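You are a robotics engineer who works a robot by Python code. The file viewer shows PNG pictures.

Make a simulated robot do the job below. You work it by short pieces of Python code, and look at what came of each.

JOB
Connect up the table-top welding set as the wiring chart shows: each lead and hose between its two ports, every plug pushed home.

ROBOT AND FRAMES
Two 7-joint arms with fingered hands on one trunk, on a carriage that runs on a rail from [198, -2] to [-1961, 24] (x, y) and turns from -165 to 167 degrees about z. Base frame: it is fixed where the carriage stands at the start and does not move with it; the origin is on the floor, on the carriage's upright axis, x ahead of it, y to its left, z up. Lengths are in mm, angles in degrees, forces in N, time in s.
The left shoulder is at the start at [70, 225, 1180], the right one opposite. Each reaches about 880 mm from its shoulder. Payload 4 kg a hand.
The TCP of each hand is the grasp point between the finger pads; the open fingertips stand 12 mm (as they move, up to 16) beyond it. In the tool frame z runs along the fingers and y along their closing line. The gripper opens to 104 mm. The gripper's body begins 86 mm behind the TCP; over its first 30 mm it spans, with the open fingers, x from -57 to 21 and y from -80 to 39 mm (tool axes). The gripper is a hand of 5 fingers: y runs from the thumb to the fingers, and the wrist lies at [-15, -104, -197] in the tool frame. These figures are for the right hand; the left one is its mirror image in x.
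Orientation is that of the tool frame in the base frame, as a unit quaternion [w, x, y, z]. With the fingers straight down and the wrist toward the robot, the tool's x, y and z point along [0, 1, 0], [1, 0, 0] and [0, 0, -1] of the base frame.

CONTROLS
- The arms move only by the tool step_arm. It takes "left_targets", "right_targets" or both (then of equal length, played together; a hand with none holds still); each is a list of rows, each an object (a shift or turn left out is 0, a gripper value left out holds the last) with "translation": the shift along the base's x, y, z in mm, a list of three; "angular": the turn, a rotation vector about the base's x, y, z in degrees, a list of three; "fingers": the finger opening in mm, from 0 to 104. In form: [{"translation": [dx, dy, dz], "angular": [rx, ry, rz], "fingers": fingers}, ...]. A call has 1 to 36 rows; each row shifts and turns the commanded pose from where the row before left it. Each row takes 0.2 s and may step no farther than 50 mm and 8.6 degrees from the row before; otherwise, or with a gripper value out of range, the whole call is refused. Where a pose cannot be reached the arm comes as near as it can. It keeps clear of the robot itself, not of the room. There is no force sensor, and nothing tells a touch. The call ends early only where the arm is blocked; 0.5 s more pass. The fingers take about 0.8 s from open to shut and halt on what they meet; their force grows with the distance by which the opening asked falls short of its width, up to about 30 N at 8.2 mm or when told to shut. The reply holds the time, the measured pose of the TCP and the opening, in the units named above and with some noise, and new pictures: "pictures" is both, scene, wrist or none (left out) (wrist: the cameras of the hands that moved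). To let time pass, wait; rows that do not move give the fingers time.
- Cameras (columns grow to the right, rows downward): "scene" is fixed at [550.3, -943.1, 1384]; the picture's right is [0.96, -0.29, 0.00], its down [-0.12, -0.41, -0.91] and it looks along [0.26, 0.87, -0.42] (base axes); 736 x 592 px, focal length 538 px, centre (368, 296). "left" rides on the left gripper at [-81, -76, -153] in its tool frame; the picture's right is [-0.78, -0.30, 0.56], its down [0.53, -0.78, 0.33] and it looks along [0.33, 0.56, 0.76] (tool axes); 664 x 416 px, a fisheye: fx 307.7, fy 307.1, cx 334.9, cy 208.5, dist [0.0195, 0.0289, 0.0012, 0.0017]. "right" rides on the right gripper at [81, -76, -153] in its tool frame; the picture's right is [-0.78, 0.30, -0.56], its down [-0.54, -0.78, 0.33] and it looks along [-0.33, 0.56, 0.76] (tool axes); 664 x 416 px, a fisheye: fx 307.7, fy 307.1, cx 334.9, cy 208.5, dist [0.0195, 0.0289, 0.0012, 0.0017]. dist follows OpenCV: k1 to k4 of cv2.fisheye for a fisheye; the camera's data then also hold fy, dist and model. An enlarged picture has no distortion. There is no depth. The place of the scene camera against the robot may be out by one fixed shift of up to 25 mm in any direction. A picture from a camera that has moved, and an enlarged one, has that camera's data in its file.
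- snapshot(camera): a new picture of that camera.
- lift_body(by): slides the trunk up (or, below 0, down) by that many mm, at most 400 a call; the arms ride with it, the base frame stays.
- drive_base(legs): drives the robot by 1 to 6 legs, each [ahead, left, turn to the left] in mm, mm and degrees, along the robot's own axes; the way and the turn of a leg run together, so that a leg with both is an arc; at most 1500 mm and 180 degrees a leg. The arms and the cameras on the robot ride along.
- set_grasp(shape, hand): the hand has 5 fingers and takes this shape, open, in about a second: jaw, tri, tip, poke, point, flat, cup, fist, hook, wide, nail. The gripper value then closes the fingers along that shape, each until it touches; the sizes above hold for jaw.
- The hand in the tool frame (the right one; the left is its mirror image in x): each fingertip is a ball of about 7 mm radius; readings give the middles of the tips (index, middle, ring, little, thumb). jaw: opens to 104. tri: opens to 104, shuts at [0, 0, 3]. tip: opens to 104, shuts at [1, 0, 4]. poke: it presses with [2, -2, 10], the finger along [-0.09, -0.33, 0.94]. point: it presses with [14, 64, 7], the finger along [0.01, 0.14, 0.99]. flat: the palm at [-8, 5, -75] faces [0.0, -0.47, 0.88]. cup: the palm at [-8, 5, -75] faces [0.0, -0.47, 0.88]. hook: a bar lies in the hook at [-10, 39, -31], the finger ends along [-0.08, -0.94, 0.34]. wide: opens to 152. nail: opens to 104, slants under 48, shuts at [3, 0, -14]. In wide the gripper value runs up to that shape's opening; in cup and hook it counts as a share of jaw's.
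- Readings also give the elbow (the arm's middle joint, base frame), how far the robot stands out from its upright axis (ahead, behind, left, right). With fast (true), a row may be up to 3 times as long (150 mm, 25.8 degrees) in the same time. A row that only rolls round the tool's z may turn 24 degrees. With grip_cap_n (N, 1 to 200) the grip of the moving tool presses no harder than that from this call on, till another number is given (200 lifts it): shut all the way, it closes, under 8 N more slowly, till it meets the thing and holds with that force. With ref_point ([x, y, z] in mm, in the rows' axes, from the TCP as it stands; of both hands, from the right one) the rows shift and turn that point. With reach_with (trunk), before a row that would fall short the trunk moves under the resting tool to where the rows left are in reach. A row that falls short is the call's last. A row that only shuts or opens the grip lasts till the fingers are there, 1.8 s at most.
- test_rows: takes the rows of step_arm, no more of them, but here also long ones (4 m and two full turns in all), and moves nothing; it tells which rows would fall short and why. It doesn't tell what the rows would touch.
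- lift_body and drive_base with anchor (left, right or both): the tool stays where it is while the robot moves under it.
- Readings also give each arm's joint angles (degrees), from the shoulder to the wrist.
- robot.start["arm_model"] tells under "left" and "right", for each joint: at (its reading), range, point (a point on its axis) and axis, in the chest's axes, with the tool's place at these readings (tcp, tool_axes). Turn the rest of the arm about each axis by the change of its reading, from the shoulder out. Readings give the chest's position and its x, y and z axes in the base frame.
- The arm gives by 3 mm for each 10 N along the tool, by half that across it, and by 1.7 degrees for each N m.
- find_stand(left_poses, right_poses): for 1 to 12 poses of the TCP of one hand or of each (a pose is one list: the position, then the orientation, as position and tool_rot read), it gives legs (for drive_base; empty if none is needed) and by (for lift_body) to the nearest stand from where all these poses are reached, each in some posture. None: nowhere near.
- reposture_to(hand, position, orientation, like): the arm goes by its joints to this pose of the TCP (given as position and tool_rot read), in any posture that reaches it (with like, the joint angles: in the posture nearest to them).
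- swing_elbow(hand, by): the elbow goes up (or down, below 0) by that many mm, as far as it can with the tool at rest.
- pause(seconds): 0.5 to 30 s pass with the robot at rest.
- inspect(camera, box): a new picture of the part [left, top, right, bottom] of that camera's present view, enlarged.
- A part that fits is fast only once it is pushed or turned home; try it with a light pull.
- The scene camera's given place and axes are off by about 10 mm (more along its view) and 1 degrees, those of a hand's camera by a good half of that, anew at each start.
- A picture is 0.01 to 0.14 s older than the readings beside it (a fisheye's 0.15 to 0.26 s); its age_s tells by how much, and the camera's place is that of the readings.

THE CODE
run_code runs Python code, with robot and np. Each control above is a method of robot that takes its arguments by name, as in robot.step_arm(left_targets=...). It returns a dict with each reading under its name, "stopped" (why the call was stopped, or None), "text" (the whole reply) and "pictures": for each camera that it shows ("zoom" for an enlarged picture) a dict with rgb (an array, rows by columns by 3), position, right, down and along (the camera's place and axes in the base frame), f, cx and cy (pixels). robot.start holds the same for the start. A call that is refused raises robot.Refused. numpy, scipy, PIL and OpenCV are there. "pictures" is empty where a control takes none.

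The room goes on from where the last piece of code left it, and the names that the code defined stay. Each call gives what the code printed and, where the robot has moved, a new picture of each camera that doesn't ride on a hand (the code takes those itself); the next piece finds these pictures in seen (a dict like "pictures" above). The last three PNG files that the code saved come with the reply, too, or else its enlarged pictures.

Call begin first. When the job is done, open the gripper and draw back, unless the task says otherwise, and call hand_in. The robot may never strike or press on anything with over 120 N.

Request:
begin()

```text
The code runs in /workdir/runs/start0.
t: 0.0
left_position: [559.7, 260.7, 1283.4]
left_tool_rot: [-0.001, 0.707, 0.707, 0.0]
left_width: 103.6
left_shape: jaw
left_fingertips: [[-6.6, 58.5, 3.4], [10.7, 59.4, 3.8], [27.8, 59.5, 0.5], [43.1, 56.9, -19.1], [0.1, -58.1, 2.1]]
left_joint angles: [97.2, 40.2, -42.9, 91.1, 65.8, -115.2, 36.0]
left_elbow: [335.1, 432.6, 1230.8]
right_position: [506.3, -121.0, 1228.8]
right_tool_rot: [0.0, 0.707, 0.708, -0.001]
right_width: 103.4
right_shape: jaw
right_fingertips: [[5.5, 57.3, 2.6], [-10.6, 59.5, 3.5], [-28.0, 58.6, 0.5], [-43.4, 56.8, -18.6], [-0.2, -59.8, 1.5]]
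right_joint angles: [98.2, 31.7, -53.6, 107.5, 70.9, -115.2, 63.7]
right_elbow: [360.8, -389.4, 1231.6]
trunk travel left (down, up): [-675.0, 265.0]
robot x, y, heading: [2.1, 1.0, 0.1]
stands out: [636.0, 2183.0, 515.0, 466.0]
chest position: [-0.3, -0.6, 1180.2]
chest axes: [[1.0, 0.0, 0.0], [0.0, 1.0, 0.0], [0.0, 0.0, 1.0]]
at 0 s; pictures: scene
```

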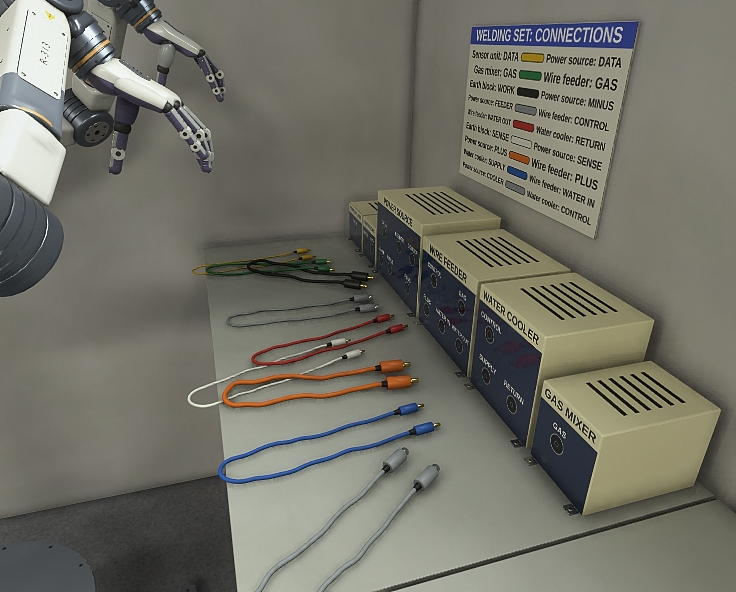

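```python
from PIL import Image
import json
def save(p,name):
    Image.fromarray(np.asarray(p['rgb']).astype(np.uint8)).save(name)
r=robot.inspect(camera='scene',box=[450,10,650,250]); save(r['pictures']['zoom'],'a.png')
print({k:v for k,v in r['pictures']['zoom'].items() if k!='rgb'})
r=robot.snapshot(camera='left'); save(r['pictures']['left'],'b.png')
print({k:v for k,v in r['pictures']['left'].items() if k!='rgb'})
r=robot.snapshot(camera='right'); save(r['pictures']['right'],'c.png')
print({k:v for k,v in r.items() if k not in('pictures','text')})
print(robot.start['arm_model'])
print({k:v for k,v in robot.start['pictures']['scene'].items() if k!='rgb'})
```

```text
{'position': array([ 550.3, -943.1, 1384. ]), 'right': array([ 0.9568, -0.2907,  0.    ]), 'down': array([-0.1231, -0.4052, -0.9059]), 'along': array([ 0.2633,  0.8668, -0.4235]), 'f': 1326.6, 'cx': -80.9, 'cy': 705.5, 'age_s': 0.035}
{'position': array([ 484.3,  181.4, 1436. ]), 'right': array([-0.2959, -0.7764, -0.5566]), 'down': array([-0.777 ,  0.5346, -0.3325]), 'along': array([ 0.5557,  0.3341, -0.7614]), 'f': 307.7, 'cx': 334.9, 'cy': 208.5, 'fy': 307.1, 'dist': array([0.0195, 0.0289, 0.0012, 0.0017]), 'model': 'fisheye', 'age_s': 0.234}
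{'stopped': None, 'taken': ''}
{'left': {'at': [97.23, 40.18, -42.87, 91.07, 65.77, -115.17, 35.99], 'range': [[-66.0, 170.0], [-23.0, 147.0], [-147.0, 147.0], [2.0, 144.0], [-164.0, 164.0], [-115.0, 115.0], [-172.0, 172.0]], 'point': [[70.0, 155.0, 0.0], [70.0, 225.0, 0.0], [147.3, 290.8, 9.8], [334.5, 434.0, 48.3], [383.5, 392.2, 130.5], [455.1, 276.5, 300.3], [488.2, 276.5, 256.3]], 'axis': [[0.0, -1.0, 0.0], [-0.1258, 0.0, 0.9921], [-0.758, -0.6452, -0.0961], [0.5547, -0.56, -0.6154], [-0.329, 0.5318, -0.7804], [-0.4693, -0.8092, -0.3535], [-0.6017, 0.0, 0.7987]], 'slides': [False, False, False, False, False, False, False], 'tcp': [559.5, 261.5, 103.0], 'tool_axes': [[0.0, 1.0, -0.0001], [1.0, 0.0, -0.0001], [-0.0001, -0.0001, -1.0]]}, 'right': {'at': [98.17, 31.67, -53.57, 107.54, 70.92, -115.17, 63.67], 'range': [[-66.0, 170.0], [-23.0, 147.0], [-147.0, 147.0], [2.0, 144.0], [-164.0, 164.0], [-115.0, 115.0], [-172.0, 172.0]], 'point': [[70.0, -155.0, 0.0], [70.0, -225.0, 0.0], [155.9, -278.6, 12.3], [363.1, -389.8, 54.1], [387.7, -312.7, 119.8], [401.7, -136.1, 246.3], [434.8, -136.1, 202.4]], 'axis': [[0.0, -1.0, 0.0], [0.1422, 0.0, -0.9898], [0.8424, -0.5251, 0.121], [-0.423, -0.5054, 0.7521], [0.0643, 0.8112, 0.5813], [0.716, -0.4433, 0.5393], [0.6018, 0.0003, -0.7986]], 'slides': [False, False, False, False, False, False, False], 'tcp': [506.2, -121.1, 49.1], 'tool_axes': [[-0.0004, 1.0, 0.0001], [1.0, 0.0004, 0.0], [0.0, 0.0001, -1.0]]}}
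{'position': array([ 550.3, -943.1, 1384. ]), 'right': array([ 0.9568, -0.2907,  0.    ]), 'down': array([-0.1231, -0.4052, -0.9059]), 'along': array([ 0.2633,  0.8668, -0.4235]), 'f': 537.8, 'cx': 368.0, 'cy': 296.0, 'age_s': 0.035}
at 0 s; pictures: a.png, b.png, c.png
```

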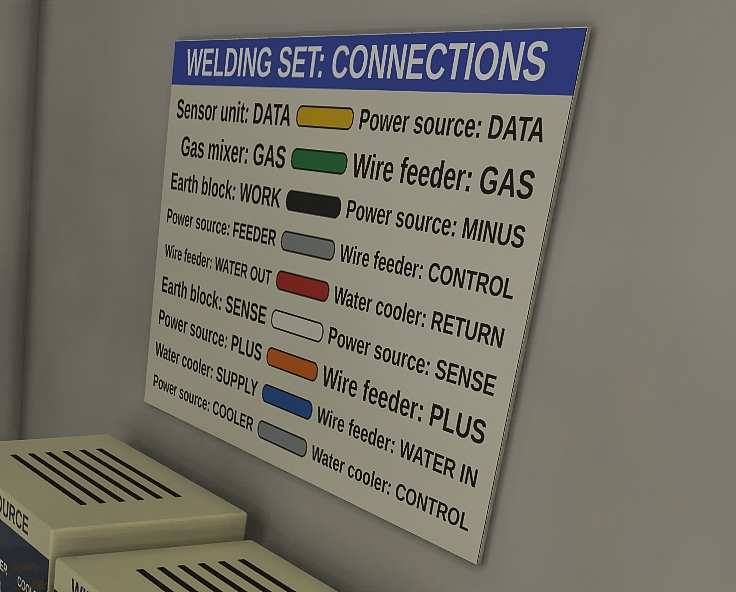

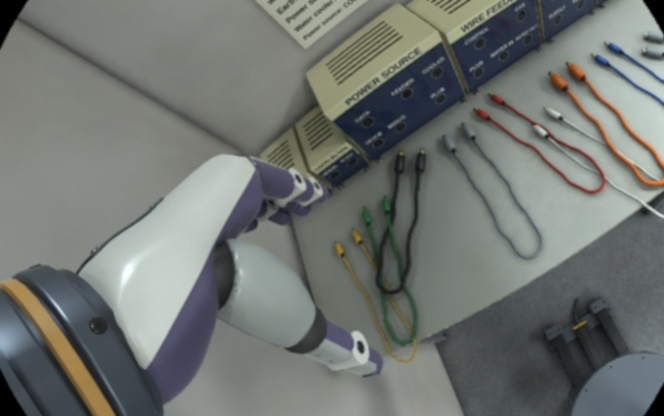

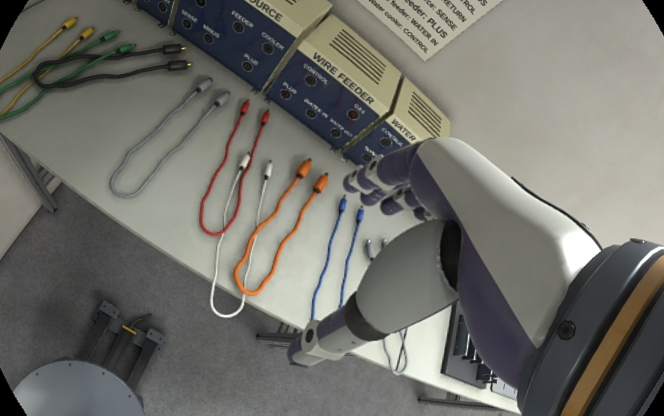

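```python
r=robot.inspect(camera='scene',box=[330,180,480,340]); save(r['pictures']['zoom'],'a.png')
r=robot.inspect(camera='scene',box=[410,250,620,480]); save(r['pictures']['zoom'],'b.png')
r=robot.inspect(camera='scene',box=[320,340,460,500]); save(r['pictures']['zoom'],'c.png')
```

```text
at 0 s; pictures: a.png, b.png, c.png
```

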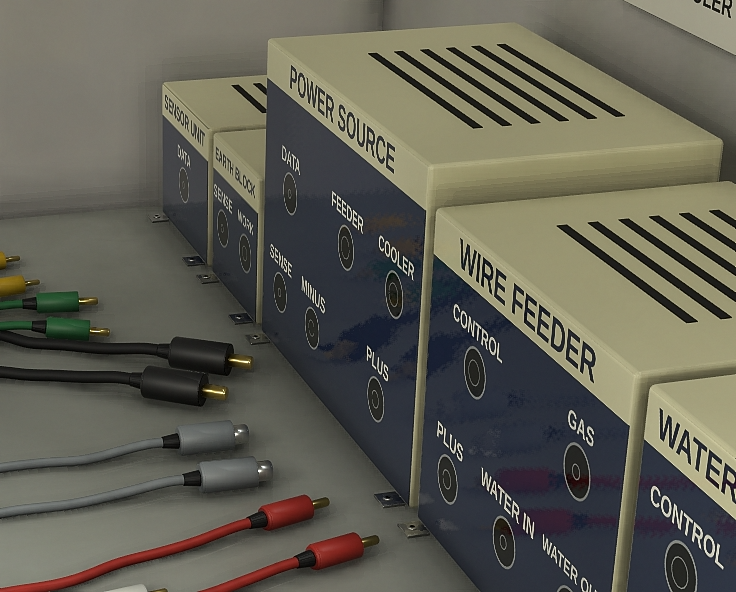

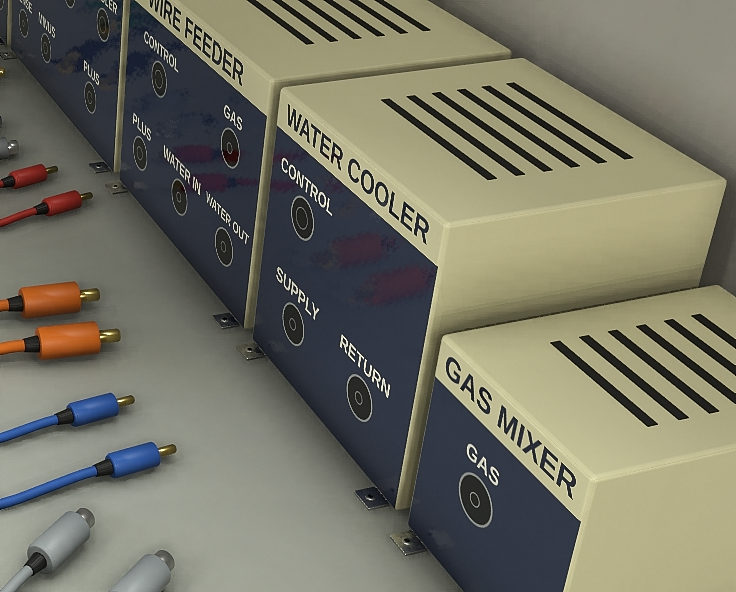

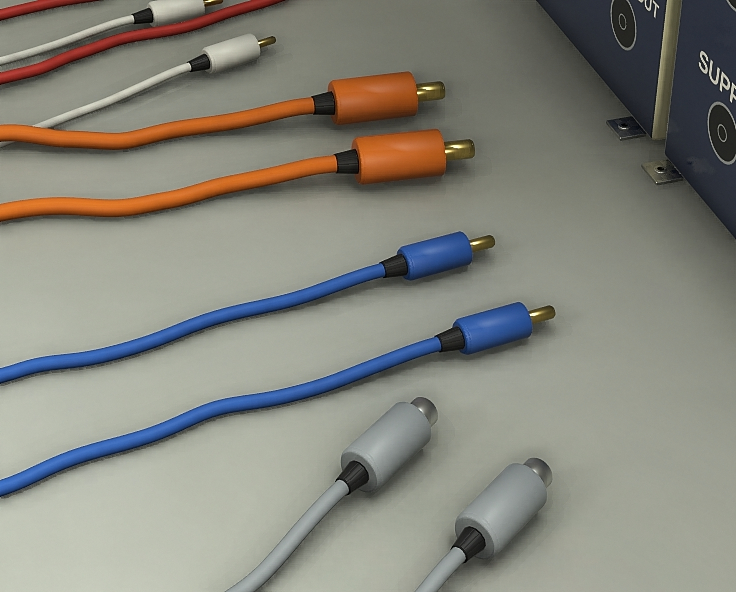

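```python
r=robot.inspect(camera='left',box=[300,40,480,200]); save(r['pictures']['zoom'],'a.png')
r=robot.inspect(camera='left',box=[310,130,490,370]); save(r['pictures']['zoom'],'b.png')
r=robot.inspect(camera='right',box=[180,20,400,200]); save(r['pictures']['zoom'],'c.png')
```

```text
at 0 s; pictures: a.png, b.png, c.png
```

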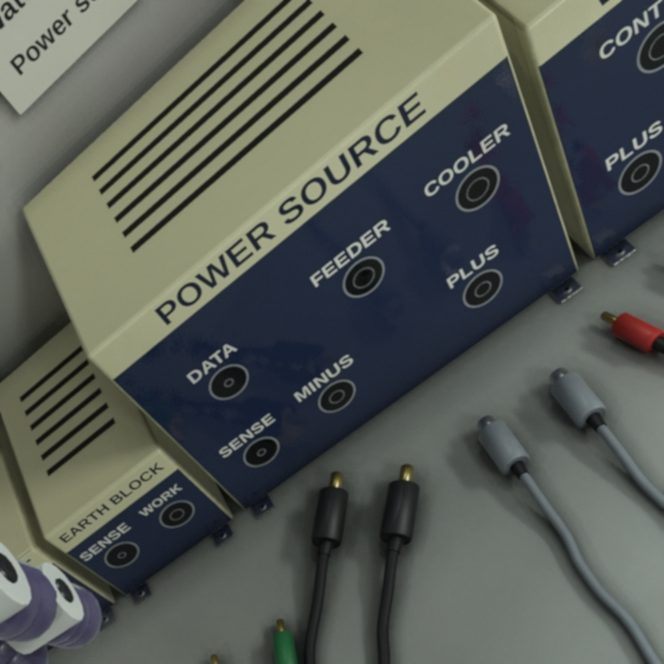

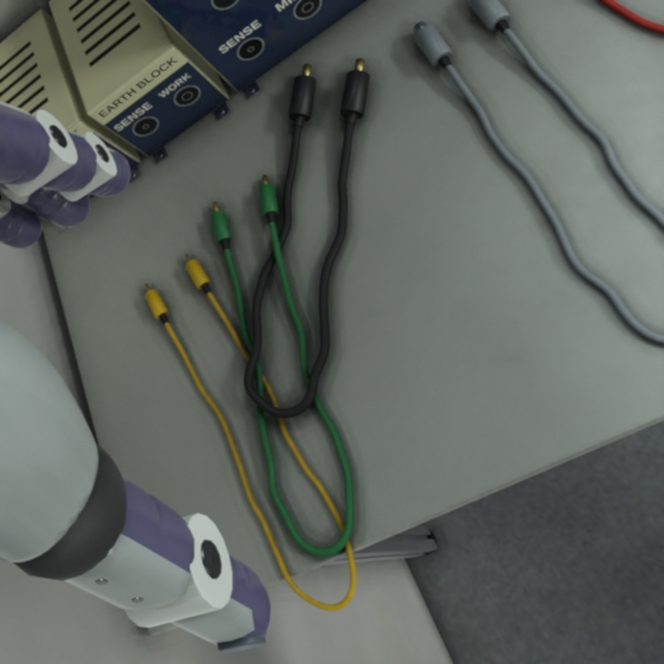

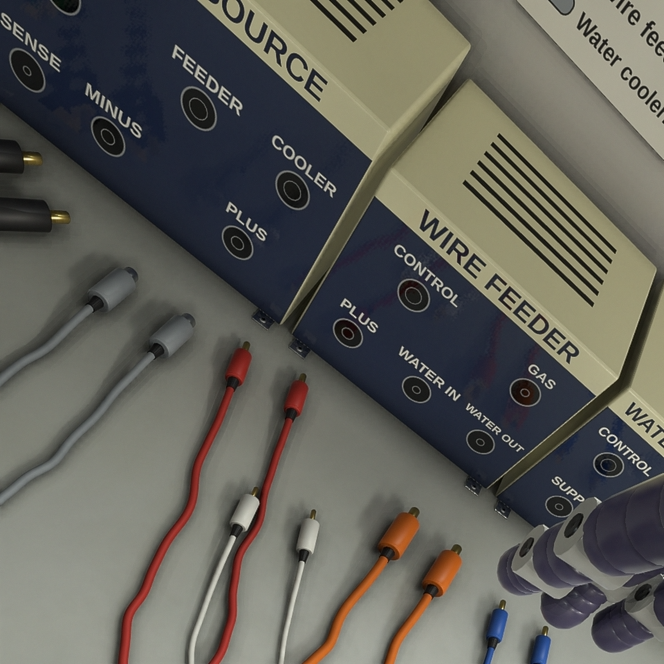

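```python
import cv2, pickle
from scipy.spatial.transform import Rotation as Rot
from scipy.optimize import least_squares
np.set_printoptions(precision=1,suppress=True,linewidth=160)
def ray(p,u,v):
    if p.get('model')=='fisheye':
        K=np.array([[p['f'],0,p['cx']],[0,p['fy'],p['cy']],[0,0,1.]])
        xd=(u-p['cx'])/p['f']; yd=(v-p['cy'])/p['fy']; td=np.hypot(xd,yd); k=p['dist']; t=td
        for _ in range(30):
            t=t-(t*(1+k[0]*t**2+k[1]*t**4+k[2]*t**6+k[3]*t**8)-td)/(1+3*k[0]*t**2+5*k[1]*t**4+7*k[2]*t**6+9*k[3]*t**8)
        s=np.sin(t)/max(td,1e-9); c=np.array([xd*s,yd*s,np.cos(t)])
    else:
        c=np.array([(u-p['cx'])/p['f'],(v-p['cy'])/p.get('fy',p['f']),1.])
    d=c[0]*np.array(p['right'])+c[1]*np.array(p['down'])+c[2]*np.array(p['along'])
    return np.array(p['position'],float),d/np.linalg.norm(d)
def proj(p,X):
    d=np.array(X,float)-p['position']; x,y,z=d@p['right'],d@p['down'],d@p['along']
    if p.get('model')=='fisheye':
        r=np.hypot(x,y); t=np.arctan2(r,z); k=p['dist']; td=t*(1+k[0]*t**2+k[1]*t**4+k[2]*t**6+k[3]*t**8)
        return np.array([p['cx']+p['f']*td*x/max(r,1e-9),p['cy']+p['fy']*td*y/max(r,1e-9)])
    return np.array([p['cx']+p['f']*x/z,p['cy']+p.get('fy',p['f'])*y/z])
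def tri(obs):
    A=np.zeros((3,3));b=np.zeros(3);R=[ray(*o) for o in obs]
    for o,d in R:
        M=np.eye(3)-np.outer(d,d);A+=M;b+=M@o
    X=np.linalg.solve(A,b)
    return X,[round(float(np.linalg.norm(np.cross(X-o,d))),1) for o,d in R]
def onplane(p,u,v,axis,val):
    o,d=ray(p,u,v); return o+d*(val-o[axis])/d[axis]
def zoom(cam,box,name=None):
    p=robot.inspect(camera=cam,box=[int(round(b)) for b in box])['pictures']['zoom']
    if name: save(p,name)
    return p
def snap(cam,name=None):
    p=robot.snapshot(camera=cam)['pictures'][cam]
    if name: save(p,name)
    return p
S1=zoom('scene',[330,180,480,340]);S2=zoom('scene',[410,250,620,480]);S3=zoom('scene',[320,340,460,500])
L1=zoom('left',[300,40,480,200]);L2=zoom('left',[310,130,490,370]);R1=zoom('right',[180,20,400,200])
for n,obs in dict(
 ps_feeder=[(S1,346,247),(L1,363,277),(R1,198,108)],
 ps_cooler=[(S1,394,294),(L1,477,187),(R1,292,189)],
 ps_plus=[(S1,376,399),(L1,483,289),(R1,237,242)],
 ps_minus=[(S1,312,327),(L1,336,396),(R1,108,136)],
 ps_sense=[(S1,280,292),(L1,261,451),(R1,27,70)],
 ps_data=[(S1,290,193),(L1,228,382)],
 eb_work=[(S1,245,252),(L1,176,513)],
 eb_sense=[(S1,222,228),(L1,122,554)],
 wf_plus=[(S1,447,479),(L1,640,172),(R1,348,332)],
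 wf_ctrl=[(S1,474,372),(R1,413,295)],
 wf_gas=[(S1,577,471),(R1,525,392)],
 wf_in=[(S2,179,197),(R1,416,389)],
 wf_out=[(S2,224,246),(R1,480,441)],
 wc_ctrl=[(S2,302,218),(R1,608,464)],
 blacktip=[(S1,229,391),(L1,407,466),(R1,70,217)],
 redtip=[(S1,329,502),(L1,603,317),(R1,247,342)],
 ).items():
    print(n,*tri(obs))
```

```text
ps_feeder [956.7 134.5 975.9] [8.0, 3.7, 8.4]
ps_cooler [957.8  55.9 974.8] [8.5, 3.3, 7.8]
ps_plus [957.1  75.3 900.2] [8.8, 3.0, 8.6]
ps_minus [955.4 187.8 903.2] [9.0, 3.8, 9.3]
ps_sense [954.3 250.5 904.7] [9.2, 3.8, 9.5]
ps_data [953.1 240.7 974.2] [4.1, 4.1]
eb_work [950.8 330.1 902.6] [4.7, 4.7]
eb_sense [949.2 381.6 903.5] [4.7, 4.7]
wf_plus [958.3 -33.5 898.6] [9.3, 2.9, 8.2]
wf_ctrl [955.9 -60.9 974.1] [7.3, 7.3]
wf_gas [ 957.8 -179.9  971.7] [7.0, 7.0]
wf_in [ 956.3 -110.3  898.3] [7.9, 7.9]
wf_out [ 957.5 -184.5  897. ] [7.5, 7.5]
wc_ctrl [ 958.7 -279.4  969.7] [7.0, 7.0]
blacktip [895.9 175.7 870.1] [9.0, 3.6, 9.5]
redtip [911.5  27.2 861.2] [9.2, 2.5, 9.1]
at 0 s; pictures: 014_zoom.png, 015_zoom.png, 016_zoom.png
```

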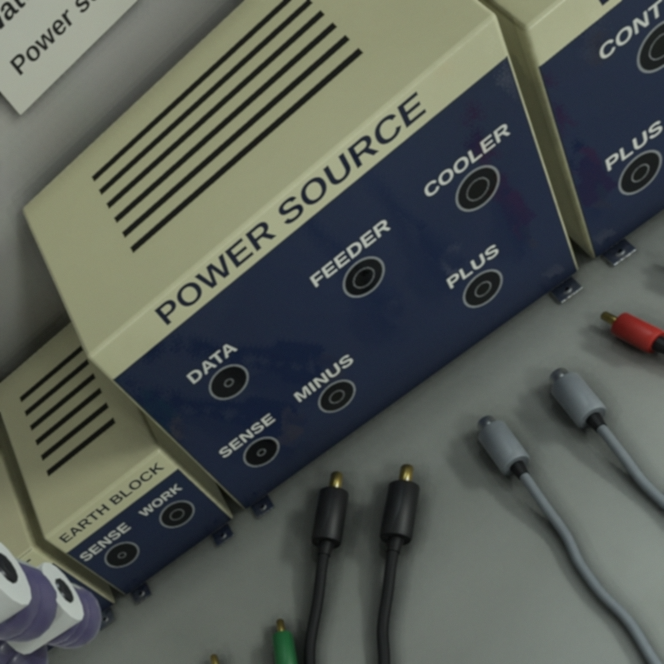

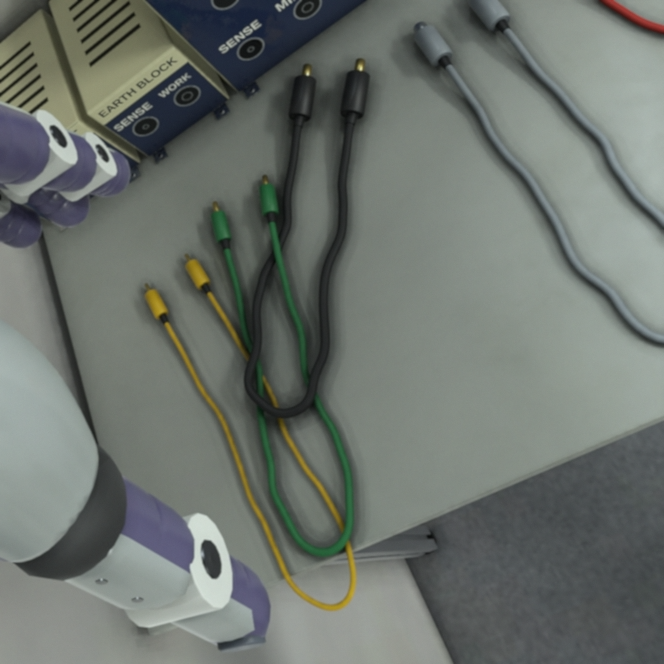

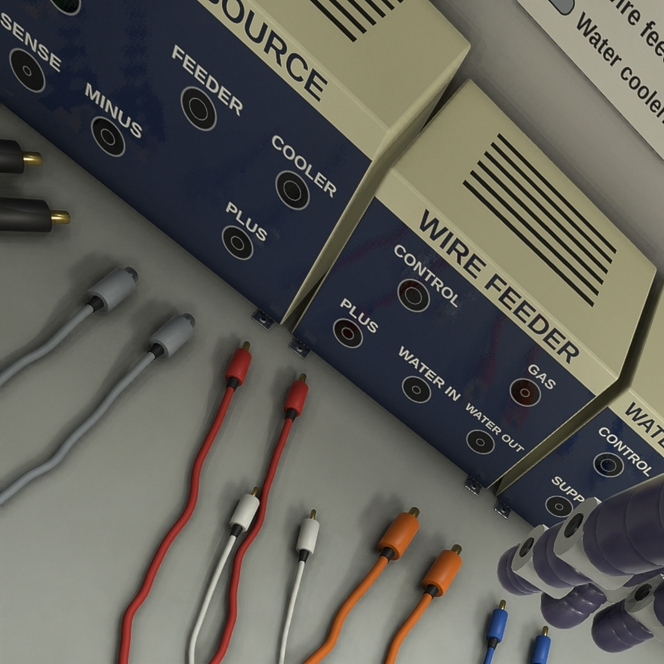

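```python
import time
for sh in ['tip','tri','nail']:
    r=robot.set_grasp(shape=sh,hand='right'); print(sh,r['right_width'],r['right_fingertips'])
    for w in [40,18]:
        r=robot.step_arm(right_targets=[{'fingers':w}]*3,pictures='none'); print('  ',r['right_width'],r['right_fingertips'])
    p=zoom('scene',[60,20,260,200],sh+'.png')
print(r.keys()); print(r['text'])
```

```text
tip 103.0 [[0.7, 58.2, 3.5], [-9.2, -4.1, -41.9], [-24.9, -7.8, -50.6], [-36.9, -9.3, -56.7], [-0.2, -59.8, 1.5]]
   38.0 [[0.8, 26.2, 3.9], [-8.9, -4.0, -47.5], [-25.1, -7.4, -54.9], [-35.6, -7.8, -60.6], [-0.6, -28.0, 3.1]]
   18.3 [[0.4, 15.9, 4.3], [-8.9, -4.0, -47.5], [-24.7, -6.4, -56.0], [-36.2, -7.9, -61.6], [0.6, -15.5, 2.1]]
tri 100.9 [[7.0, 57.5, 3.3], [-7.9, 54.3, 5.3], [-24.7, -6.4, -56.0], [-36.2, -7.9, -61.6], [-0.2, -57.8, 2.4]]
   38.5 [[9.3, 27.5, 3.8], [-8.9, 26.9, 3.6], [-25.0, -7.0, -55.3], [-37.3, -8.5, -61.8], [0.5, -28.0, 3.7]]
   17.4 [[9.7, 16.1, 4.0], [-9.3, 15.5, 3.8], [-25.0, -7.0, -55.3], [-37.3, -8.5, -61.8], [0.1, -16.5, 2.3]]
nail 96.4 [[0.9, 56.2, 2.9], [-9.4, -3.9, -42.6], [-25.0, -7.0, -55.3], [-37.3, -8.5, -61.8], [0.0, -59.1, 2.3]]
   40.1 [[1.1, 26.9, -14.5], [-7.8, -3.5, -47.3], [-25.0, -7.0, -55.3], [-36.1, -7.8, -62.6], [1.0, -27.4, -15.5]]
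   17.6 [[2.9, 15.3, -13.2], [-7.8, -3.5, -47.3], [-25.0, -7.0, -55.3], [-36.1, -7.8, -62.6], [3.1, -17.0, -14.8]]
dict_keys(['stopped', 'text', 't', 'left_position', 'left_tool_rot', 'left_width', 'left_shape', 'left_fingertips', 'left_joint angles', 'left_elbow', 'right_position', 'right_tool_rot', 'right_width', 'right_shape', 'right_fingertips', 'right_joint angles', 'right_elbow', "right joints allow a turn about the tool's z of", 'trunk travel left (down, up)', 'robot x, y, heading', 'stands out', 'chest position', 'chest axes', 'pictures'])
t: 13.4
left_position: [559.7, 260.7, 1283.4]
left_tool_rot: [-0.001, 0.707, 0.707, 0.0]
left_width: 103.6
left_shape: jaw
left_fingertips: [[-6.6, 58.5, 3.4], [10.7, 59.4, 3.8], [27.8, 59.5, 0.5], [43.1, 56.9, -19.1], [0.1, -58.1, 2.1]]
left_joint angles: [97.2, 40.2, -42.9, 91.1, 65.8, -115.2, 36.0]
left_elbow: [335.1, 432.6, 1230.8]
right_position: [506.3, -121.0, 1228.8]
right_tool_rot: [0.0, 0.707, 0.708, -0.001]
right_width: 17.6
right_shape: nail
right_fingertips: [[2.9, 15.3, -13.2], [-7.8, -3.5, -47.3], [-25.0, -7.0, -55.3], [-36.1, -7.8, -62.6], [3.1, -17.0, -14.8]]
right_joint angles: [98.2, 31.7, -53.6, 107.5, 70.9, -115.2, 63.7]
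right_elbow: [360.8, -389.4, 1231.6]
right joints allow a turn about the tool's z of: [120.0, -150.0]
trunk travel left (down, up): [-675.0, 265.0]
robot x, y, heading: [2.1, 1.0, 0.1]
stands out: [636.0, 2183.0, 515.0, 466.0]
chest position: [-0.3, -0.6, 1180.2]
chest axes: [[1.0, 0.0, 0.0], [0.0, 1.0, 0.0], [0.0, 0.0, 1.0]]
at 13 s; pictures: scene, tip.png, tri.png, nail.png
```

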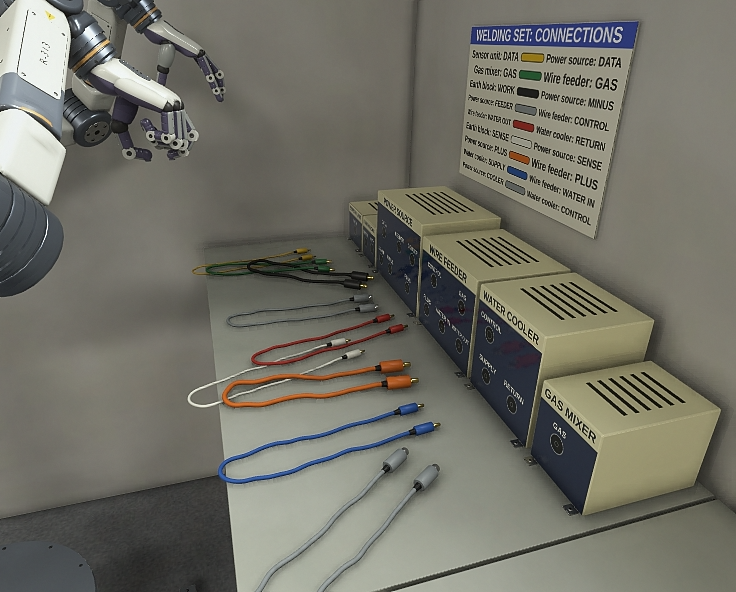

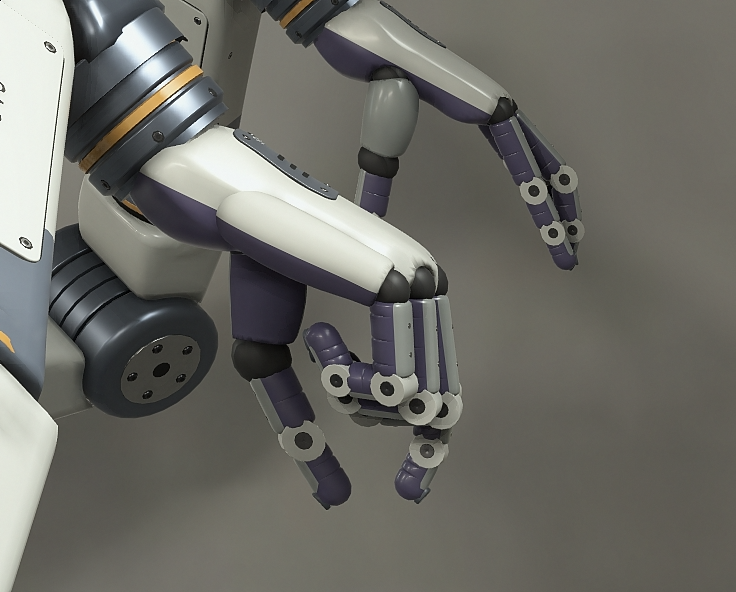

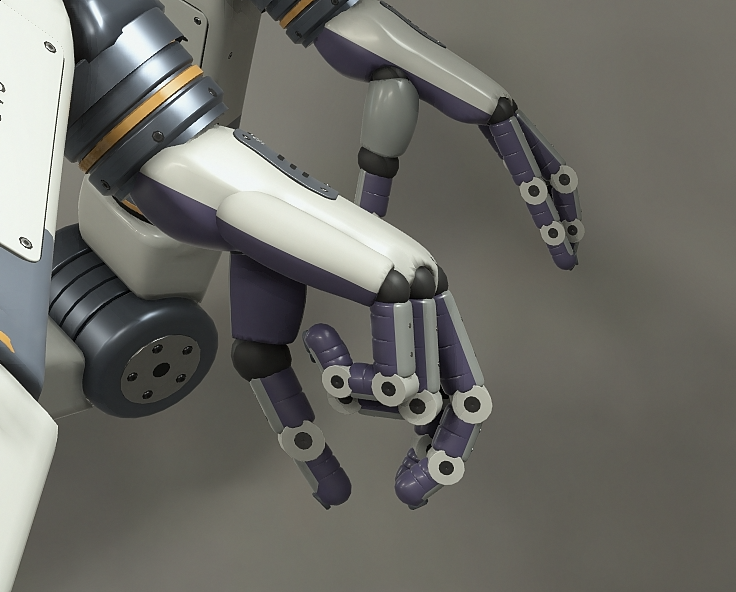

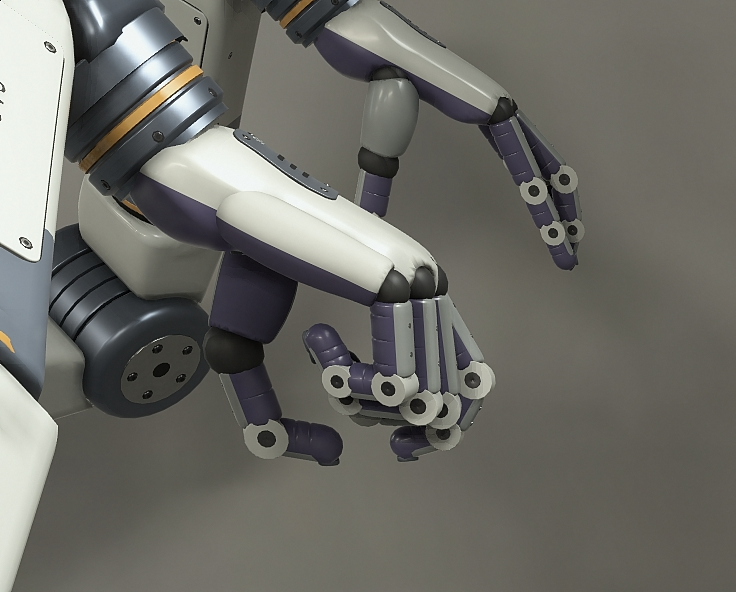

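```python
def Rg(hand,theta=25,yaw=0,roll=0):
    t=np.radians(theta); z=np.array([np.sin(t),0,-np.cos(t)]); x=np.array([np.cos(t),0,np.sin(t)])*(1 if hand=='right' else -1)
    y=np.cross(z,x); return Rot.from_euler('z',yaw,degrees=True)*Rot.from_euler('x',roll,degrees=True)*Rot.from_matrix(np.c_[x,y,z])
def q(R): x,y,z,w=R.as_quat(); return [float(w),float(x),float(y),float(z)]
def Rq(qq): return Rot.from_quat([qq[1],qq[2],qq[3],qq[0]])
sc=robot.start['pictures']['scene']
for n,(u,v) in dict(y1=(302,251),y2=(307,258),g1=(321,261),g2=(324,267),k1=(360,275),k2=(354,286),gr1=(361,298),gr2=(365,308),r1=(383,318),r2=(397,328),w1=(339,342),w2=(353,354),o1=(392,366),o2=(398,383),b1=(408,408),b2=(423,428),G1=(395,460),G2=(427,478),edge1=(204,245),edge2=(236,590),far=(345,235),seam=(600,533)).items():
    print(n,onplane(sc,u,v,2,862))
for n,(u,v) in dict(gm=(557,442),ret=(512,404),sup=(487,375),su=(355,228),pstop=(421,224)).items():
    print(n,onplane(sc,u,v,0,957))
P=lambda p,R:[float(a) for a in p]+q(R)
print(robot.find_stand(left_poses=[P([940,470,905],Rg('left')),P([940,55,975],Rg('left')),P([780,420,865],Rg('left'))],right_poses=[P([940,-500,905],Rg('right')),P([940,-30,900],Rg('right')),P([780,-450,865],Rg('right',25,40))])['text'])
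```

```text
y1 [784.8 462.7 862. ]
y2 [787.7 405.  862. ]
g1 [819.1 372.2 862. ]
g2 [817.3 328.2 862. ]
k1 [891.7 249.8 862. ]
k2 [859.2 188.9 862. ]
gr1 [856.5 119.7 862. ]
gr2 [850.5  67.9 862. ]
r1 [873.3  11.4 862. ]
r2 [886.6 -38.8 862. ]
w1 [759.9 -59.7 862. ]
w2 [ 774.  -110.6  862. ]
o1 [ 829.9 -170.7  862. ]
o2 [ 822.  -224.2  862. ]
b1 [ 813.6 -294.4  862. ]
b2 [ 817.8 -346.9  862. ]
G1 [ 754.5 -399.5  862. ]
G2 [ 783.8 -444.2  862. ]
edge1 [524.3 593.7 862. ]
edge2 [ 528.2 -535.9  862. ]
far [934.9 562.6 862. ]
seam [ 944.8 -586.   862. ]
gm [ 957.  -472.8  903.1]
ret [ 957.  -361.5  886.3]
sup [ 957.  -281.8  888.6]
su [957.  528.  892.7]
pstop [ 957.    27.1 1055.4]
legs: None
by: None
at 13 s; pictures: scene
```

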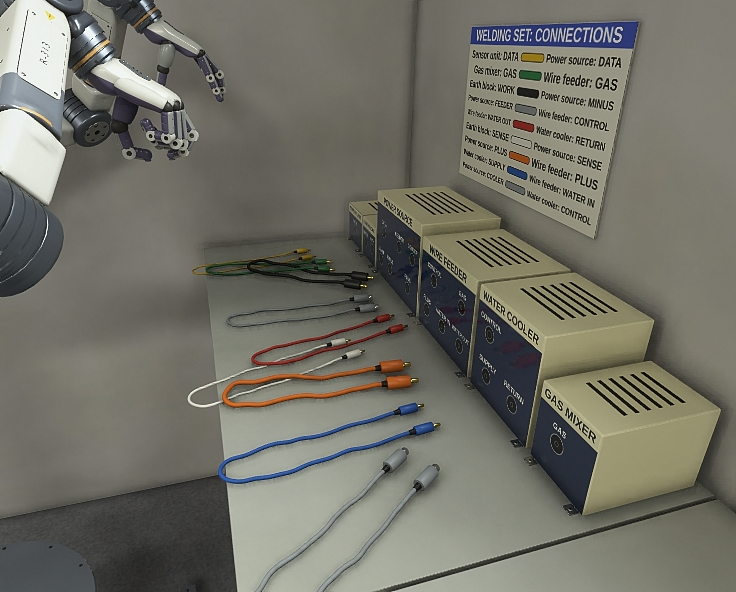

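```python
AM=robot.start['arm_model']
def fk(hand,qd,pts=False):
    m=AM[hand]; R=np.eye(3); t=np.zeros(3); Ps=[]
    for i in range(7):
        p=np.array(m['point'][i]); Ps.append(R@p+t)
        a=np.array(m['axis'][i]); Ri=Rot.from_rotvec(a/np.linalg.norm(a)*np.radians(qd[i]-m['at'][i])).as_matrix()
        t=t+R@(p-Ri@p); R=R@Ri
    out=(R@np.array(m['tcp'])+t, R@np.array(m['tool_axes']).T)
    return out+(np.array(Ps),) if pts else out
def ik(hand,pos,R,chest=(198,0,1180),head=0,q0=None,n=6):
    m=AM[hand]; lo,hi=np.array(m['range']).T
    H=Rot.from_euler('z',head,degrees=True); pc=H.inv().apply(np.array(pos,float)-chest); Rc=(H.inv()*R).as_matrix()
    def f(x):
        p,Rm=fk(hand,x); return np.r_[p-pc,np.degrees(Rot.from_matrix(Rm@Rc.T).as_rotvec())*3]
    best=None; rng=np.random.default_rng(0)
    for k in range(n):
        x0=np.clip(m['at'] if q0 is None else q0,lo+1,hi-1) if k==0 else rng.uniform(lo,hi)
        s=least_squares(f,x0,bounds=(lo,hi),max_nfev=60)
        if best is None or s.cost<best.cost: best=s
        if s.cost<0.01: break
    return np.sqrt(2*best.cost),best.x
Ps=fk('right',AM['right']['at'],True)[2]; print(np.linalg.norm(Ps[3]-Ps[1]),np.linalg.norm(Ps[5]-Ps[3]))
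t0=time.time()
for cz in [1180,1080]:
  for pos in [(940,-480,905),(940,-280,900),(940,-110,900),(940,-30,900),(940,75,900),(780,-450,865),(760,-60,865)]:
    e,x=ik('right',pos,Rg('right'),chest=(198,0,cz),n=3); print(cz,pos,round(e,1),x)
print(time.time()-t0)
```

```text
340.57812613261 320.61579811356773
1180 (940, -480, 905) 0.0 [ 52.3  19.3  -6.1  55.3 162.7  80.5 -90.4]
1180 (940, -280, 900) 0.0 [ 49.4  -5.7   0.2  61.7 137.7  88.5 -85.7]
1180 (940, -110, 900) 4.4 [ 62.2  -9.3 -36.4  41.5 163.9  98.5 -57.4]
1180 (940, -30, 900) 0.0 [ 77.5 -17.9 -79.7  19.4  29.6 -90.7 138. ]
1180 (940, 75, 900) 35.1 [  78.9  -23.   -90.    21.9 -140.    86.1  -34.7]
1180 (780, -450, 865) 0.0 [ 20.6  20.3   2.7 100.  163.4  95.3 -92.7]
1180 (760, -60, 865) 0.0 [ 26.2 -16.3 -30.8  89.  131.7 114.4 -70.1]
1080 (940, -480, 905) 0.0 [  60.5   12.3    8.1   58.9  149.2   86.8 -104.1]
1080 (940, -280, 900) 0.0 [ 59.9   7.  -21.3  65.3 160.9 104.8 -80.8]
1080 (940, -110, 900) 0.0 [ 66.  -11.7 -25.5  49.8 154.2 107.  -68.8]
1080 (940, -30, 900) 0.0 [ 89.  -13.2 -89.   29.5  45.6 -99.  137.7]
1080 (940, 75, 900) 30.3 [  89.1  -23.   -90.    23.5 -133.2   93.3  -38.7]
1080 (780, -450, 865) 0.0 [  31.1   20.9    4.   104.9  162.6  107.9 -101.9]
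1080 (760, -60, 865) 0.0 [  93.6   10.1 -101.4   93.9 -113.6  114.1   -1.6]
7.987193584442139
at 13 s; pictures: none, as the robot has not moved
```

```python
ST={}   # last readings
CMD={}
def upd(r):
    for k,v in r.items():
        if k not in('pictures','text'): ST[k]=v
    if r.get('stopped'): print('STOPPED:',r['stopped'])
    return r
def meas(h): return np.array(ST[h+'_position'],float),Rq(ST[h+'_tool_rot'])
def sync(*hs):
    for h in (hs or('left','right')): CMD[h]=meas(h)
def mkrows(p0,R0,p1,R1,step=40,astep=7.5,fingers=None,n=None):
    dp=np.array(p1,float)-p0; rv=np.degrees((R1*R0.inv()).as_rotvec())
    n=n or max(1,int(np.ceil(np.linalg.norm(dp)/step)),int(np.ceil(np.linalg.norm(rv)/astep)))
    rows=[{'translation':(dp/n).tolist(),'angular':(rv/n).tolist()} for _ in range(n)]
    if fingers is not None: rows[0]['fingers']=float(fingers)
    return rows
def move(h,p=None,R=None,d=None,step=40,astep=7.5,fingers=None,quiet=False,**kw):
    p0,R0=CMD[h]; p1=np.array(p,float) if p is not None else p0+(np.array(d,float) if d is not None else 0); R1=R0 if R is None else R
    rows=mkrows(p0,R0,p1,R1,step,astep,fingers)
    for i in range(0,len(rows),36):
        r=upd(robot.step_arm(**{h+'_targets':rows[i:i+36]},pictures='none',**kw))
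        if r.get('stopped'): break
    CMD[h]=(p1,R1); pm,Rm=meas(h); ea=np.degrees((Rm*R1.inv()).as_rotvec())
    bad=r.get('stopped') or np.linalg.norm(pm-p1)>6 or np.linalg.norm(ea)>3
    if bad: print(r['text']); 
    if r.get('stopped'): sync(h)
    if not quiet or bad: print(h,'at',pm,'err',pm-p1,ea,'w',ST[h+'_width'])
    return not bad
def test(h,*poses):
    p0,R0=CMD[h]; rows=[]
    for p1,R1 in poses:
        rows+=mkrows(p0,R0,p1,R1,n=1); p0,R0=np.array(p1,float),R1
    return robot.test_rows(**{h+'_targets':rows})['text']
upd(robot.set_grasp(shape='tip',hand='right')); upd(robot.set_grasp(shape='tip',hand='left'))
r=upd(robot.drive_base(legs=[[190,0,0]])); print(r['text']); sync()
snap('left','a.png'); snap('right','b.png')
```

```text
t: 17.8
left_position: [743.0, 262.6, 1283.6]
left_tool_rot: [0.0, 0.706, 0.708, 0.0]
left_width: 97.8
left_shape: tip
left_fingertips: [[0.0, 58.1, 1.3], [9.4, -4.1, -46.9], [24.6, -7.1, -54.6], [35.7, -8.3, -62.2], [0.4, -60.9, 1.9]]
left_joint angles: [97.2, 40.2, -42.9, 91.1, 65.8, -115.2, 36.0]
left_elbow: [516.2, 434.3, 1227.3]
right_position: [690.5, -122.0, 1228.1]
right_tool_rot: [0.0, 0.706, 0.709, 0.0]
right_width: 97.4
right_shape: tip
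right_fingertips: [[-0.6, 57.9, 2.2], [-7.8, -3.5, -47.3], [-25.0, -7.0, -55.3], [-36.1, -7.8, -62.6], [-0.5, -59.9, 0.9]]
right_joint angles: [98.2, 31.7, -53.6, 107.5, 70.9, -115.2, 63.7]
right_elbow: [551.4, -391.4, 1233.8]
trunk travel left (down, up): [-675.0, 265.0]
robot x, y, heading: [184.5, 0.1, -0.0]
stands out: [626.0, 2368.0, 515.0, 466.0]
chest position: [183.4, -1.9, 1180.5]
chest axes: [[1.0, 0.0032, 0.0009], [-0.0032, 1.0, 0.0], [-0.0009, 0.0, 1.0]]
at 18 s; pictures: scene, a.png, b.png
```

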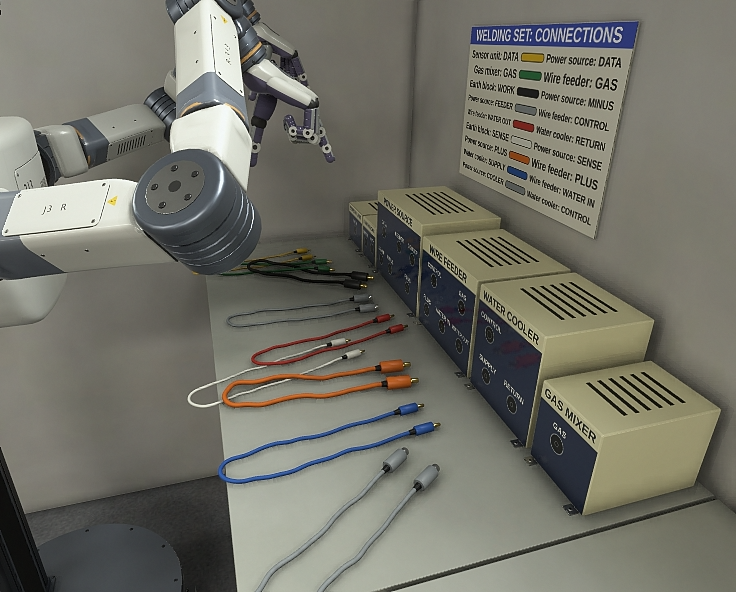

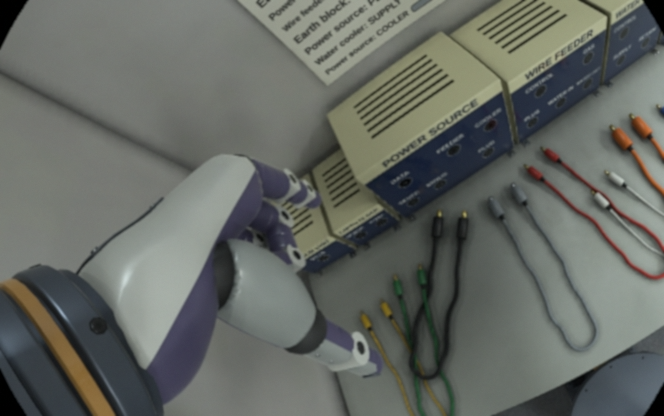

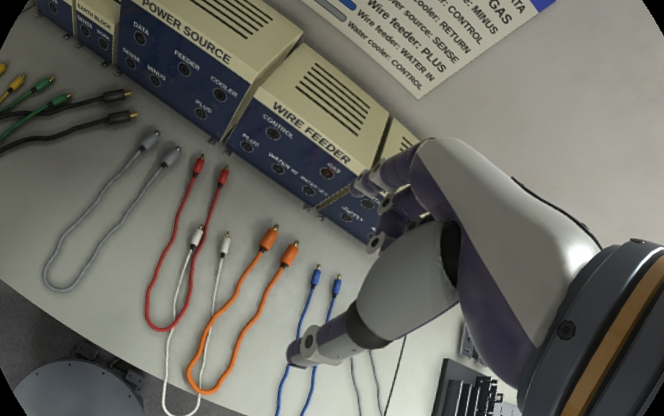

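```python
print(test('right',([760,-300,1150],Rg('right',30)),([820,-320,1000],Rg('right',30)),([820,-320,865],Rg('right',30)),([935,-280,900],Rg('right',30)),([935,-110,900],Rg('right',30))))
print(test('left',([760,300,1150],Rg('left',30)),([860,200,1000],Rg('left',30)),([860,200,865],Rg('left',30)),([935,330,900],Rg('left',30))))
```

```text
every row is in reach
right fingertips at the last pose, as now bent (base frame): [[937.0, -168.0, 899.0], [904.0, -106.0, 937.0], [887.0, -103.0, 936.0], [873.0, -102.0, 937.0], [936.0, -50.0, 900.0]]
every row is in reach
left fingertips at the last pose, as now bent (base frame): [[936.0, 387.0, 898.0], [904.0, 325.0, 936.0], [886.0, 322.0, 935.0], [873.0, 321.0, 935.0], [936.0, 269.0, 898.0]]
at 21 s; pictures: scene
```

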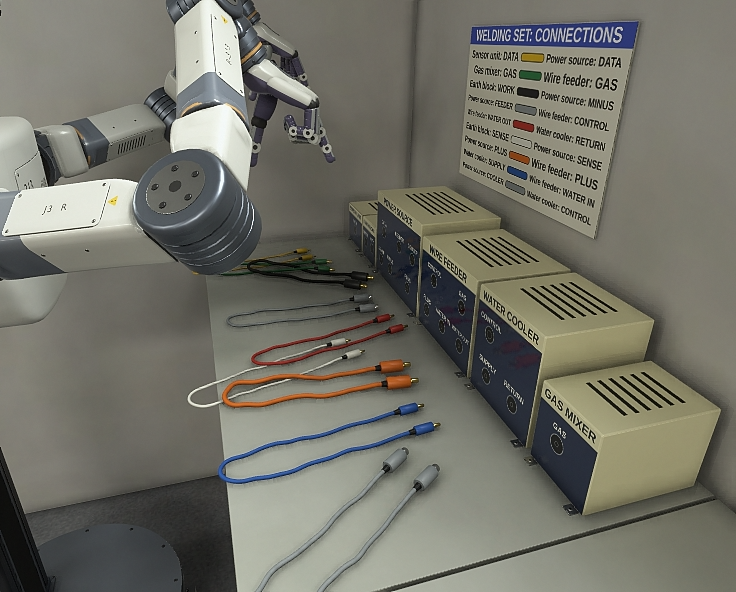

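```python
move('right',[780,-300,1120],Rg('right',30),fingers=40); print(ST['right_joint angles'],ST['right_elbow'])
move('left',[780,300,1120],Rg('left',30),fingers=40); print(ST['left_joint angles'],ST['left_elbow'])
a=snap('left','a.png'); b=snap('right','b.png')
z=zoom('right',[200,100,300,200]); z2=zoom('right',[200,100,300,200]); b2=snap('right')
for p in (b,b2,z,z2): print({k:(np.round(v,4).tolist() if k!='model' else v) for k,v in p.items() if k!='rgb'})
```

```text
right at [ 779.3 -298.4 1123.3] err [-0.7  1.6  3.3] [-0.1 -0.  -0. ] w 35.2
[113.6, 46.4, -101.7, 106.5, 63.3, -108.6, 151.2] [488.2, -459.5, 1278.8]
left at [ 780.4  300.3 1118.6] err [ 0.4  0.3 -1.4] [-0.1  0.1  0.2] w 38.9
[106.9, 47.0, -93.5, 106.2, 59.0, -112.0, 148.4] [486.7, 456.5, 1249.5]
{'position': [773.8, -224.3, 1295.6], 'right': [-0.9503, -0.297, 0.0932], 'down': [-0.2968, 0.7742, -0.5591], 'along': [0.094, -0.559, -0.8239], 'f': 307.7, 'cx': 334.9, 'cy': 208.5, 'fy': 307.1, 'dist': [0.0195, 0.0289, 0.0012, 0.0017], 'model': 'fisheye', 'age_s': 0.191}
{'position': [773.8, -224.3, 1295.6], 'right': [-0.9503, -0.297, 0.0932], 'down': [-0.2968, 0.7742, -0.5591], 'along': [0.094, -0.559, -0.8239], 'f': 307.7, 'cx': 334.9, 'cy': 208.5, 'fy': 307.1, 'dist': [0.0195, 0.0289, 0.0012, 0.0017], 'model': 'fisheye', 'age_s': 0.191}
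{'position': [773.8, -224.3, 1295.6], 'right': [-0.9503, -0.297, 0.0932], 'down': [-0.2968, 0.7742, -0.5591], 'along': [0.094, -0.559, -0.8239], 'f': 1784.2, 'cx': 867.1, 'cy': 706.1, 'age_s': 0.191}
{'position': [773.8, -224.3, 1295.6], 'right': [-0.9503, -0.297, 0.0932], 'down': [-0.2968, 0.7742, -0.5591], 'along': [0.094, -0.559, -0.8239], 'f': 1784.2, 'cx': 867.1, 'cy': 706.1, 'age_s': 0.191}
at 29 s; pictures: scene, a.png, b.png
```

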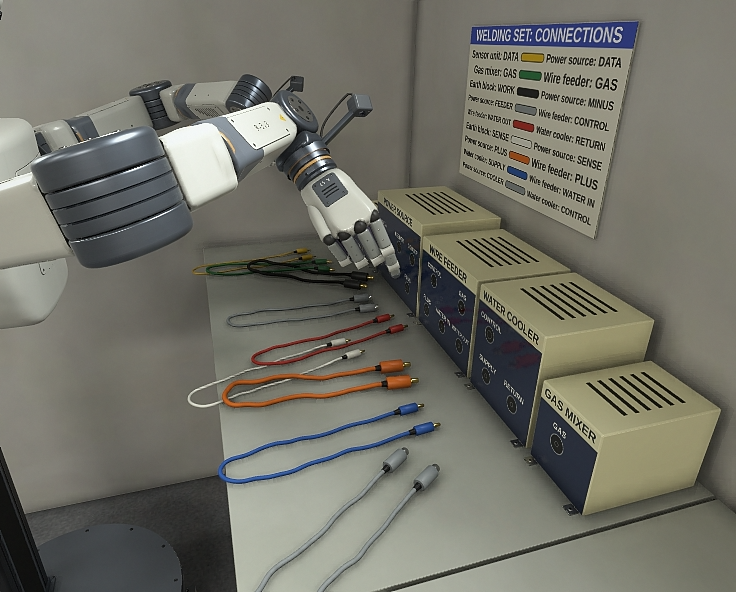

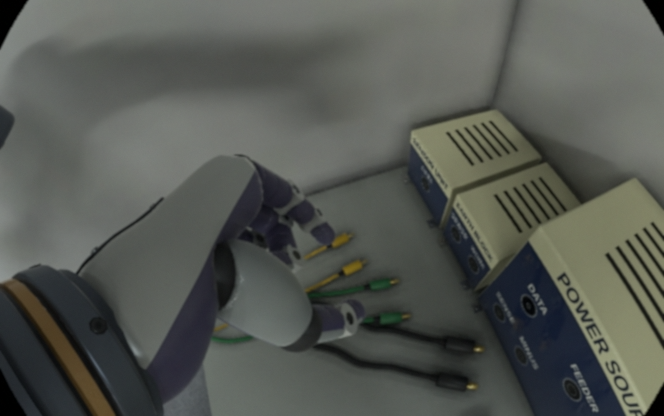

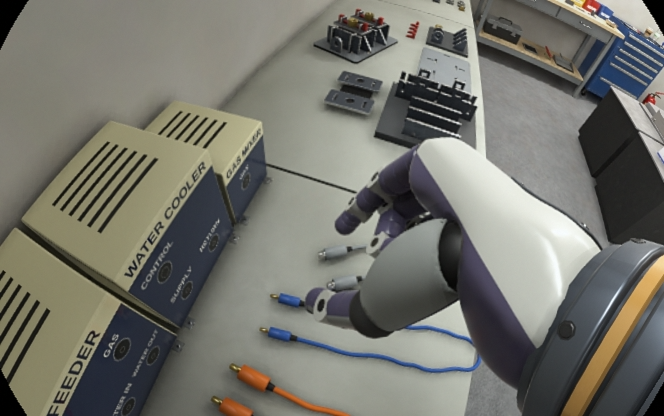

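```python
PORT=dict(su_data=[950,490,903],eb_sense=[950,381,903],eb_work=[951,330,903],ps_sense=[954,250,903],ps_minus=[955,188,902],ps_plus=[957,75,900],ps_data=[953,241,974],ps_feeder=[956,134,975],ps_cooler=[957,56,975],
 wf_plus=[958,-33,899],wf_in=[957,-110,898],wf_out=[957,-184,897],wf_ctrl=[956,-61,974],wf_gas=[957,-180,972],wc_ctrl=[958,-279,970],wc_sup=[957,-285,897],wc_ret=[957,-365,897],gm_gas=[957,-475,905])
PORT={k:np.array(v,float) for k,v in PORT.items()}
def projN(p,X):
    d=np.asarray(X,float)-p['position']; x,y,z=d@p['right'],d@p['down'],d@p['along']
    if p.get('model')=='fisheye':
        r=np.hypot(x,y); t=np.arctan2(r,z); k=p['dist']; td=t*(1+k[0]*t**2+k[1]*t**4+k[2]*t**6+k[3]*t**8)/np.maximum(r,1e-9)
        return np.stack([p['cx']+p['f']*td*x,p['cy']+p['fy']*td*y],-1)
    return np.stack([p['cx']+p['f']*x/z,p['cy']+p.get('fy',p['f'])*y/z],-1)
def rect(p,C,eu,ev,hw,hh=None,res=0.2):
    hh=hh or hw
    us=np.arange(-hw,hw+1e-6,res); vs=np.arange(-hh,hh+1e-6,res); U,V=np.meshgrid(us,vs)
    X=np.array(C,float)+U[...,None]*np.array(eu,float)+V[...,None]*np.array(ev,float)
    uv=projN(p,X).astype(np.float32)
    return cv2.remap(np.asarray(p['rgb']).astype(np.uint8),uv[...,0],uv[...,1],cv2.INTER_LINEAR)
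CAL={c:(np.zeros(3),np.zeros(3)) for c in('left','right','scene')}
def fix(p):
    "apply the calibration to a raw picture"
    cam=p['cam']; dt,dr=CAL[cam]; raw=p['raw']; A=raw[1]
    A2=A@Rot.from_rotvec(np.radians(dr)).as_matrix()
    p['position']=raw[0]+A@dt; p['right'],p['down'],p['along']=A2.T; return p
def wrap(p,cam):
    p=dict(p); A=np.c_[p['right'],p['down'],p['along']]; U,_,Vt=np.linalg.svd(A)
    p['cam']=cam; p['raw']=(np.array(p['position'],float),U@Vt); return fix(p)
def zoom(cam,box,name=None):
    p=wrap(robot.inspect(camera=cam,box=[int(round(b)) for b in box])['pictures']['zoom'],cam)
    if name: save(p,name)
    return p
def snap(cam,name=None):
    p=wrap(robot.snapshot(camera=cam)['pictures'][cam],cam)
    if name: save(p,name)
    return p
SZ={'scene':(736,592),'left':(664,416),'right':(664,416)}
def zat(cam,X,half=35,name=None,full=None,minpx=None):
    full=full or snap(cam); c=proj(full,X); dist=np.linalg.norm(np.array(X)-full['position']); W,H=SZ[cam]
    hp=max(half*full['f']/dist,minpx or (55 if cam!='scene' else 50))
    if not(0<c[0]<W and 0<c[1]<H): return None
    hp=min(hp,H/2-1)
    cx=np.clip(c[0],hp,W-hp); cy=np.clip(c[1],hp,H-hp)
    return zoom(cam,[cx-hp,cy-hp,cx+hp,cy+hp],name)
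def mosaic(ims,cols,name,labels=None):
    h=max(i.shape[0] for i in ims); w=max(i.shape[1] for i in ims); rows=(len(ims)+cols-1)//cols
    M=np.zeros((rows*h,cols*w,3),np.uint8)
    for k,i in enumerate(ims):
        i=np.ascontiguousarray(i).copy()
        if labels: cv2.putText(i,str(labels[k]),(3,14),cv2.FONT_HERSHEY_SIMPLEX,0.45,(255,255,0),1)
        M[k//cols*h:k//cols*h+i.shape[0],k%cols*w:k%cols*w+i.shape[1]]=i
    Image.fromarray(M).save(name)
ims=[];lab=[]
for cam,names in (('right',['wf_gas','wf_out','wc_ctrl','wc_sup','wc_ret','gm_gas']),('left',['su_data','eb_sense','eb_work','ps_sense','ps_data','ps_feeder']),('scene',['wf_gas','wf_out','wc_ctrl','wc_sup','wc_ret','gm_gas'])):
    full=snap(cam)
    for n in names:
        z=zat(cam,PORT[n],full=full); ims.append(rect(z,PORT[n],[0,-1,0],[0,0,-1],35,res=0.3)); lab.append(cam[0]+' '+n)
mosaic(ims,6,'a.png',lab)
```

```text
at 29 s; pictures: a.png
```

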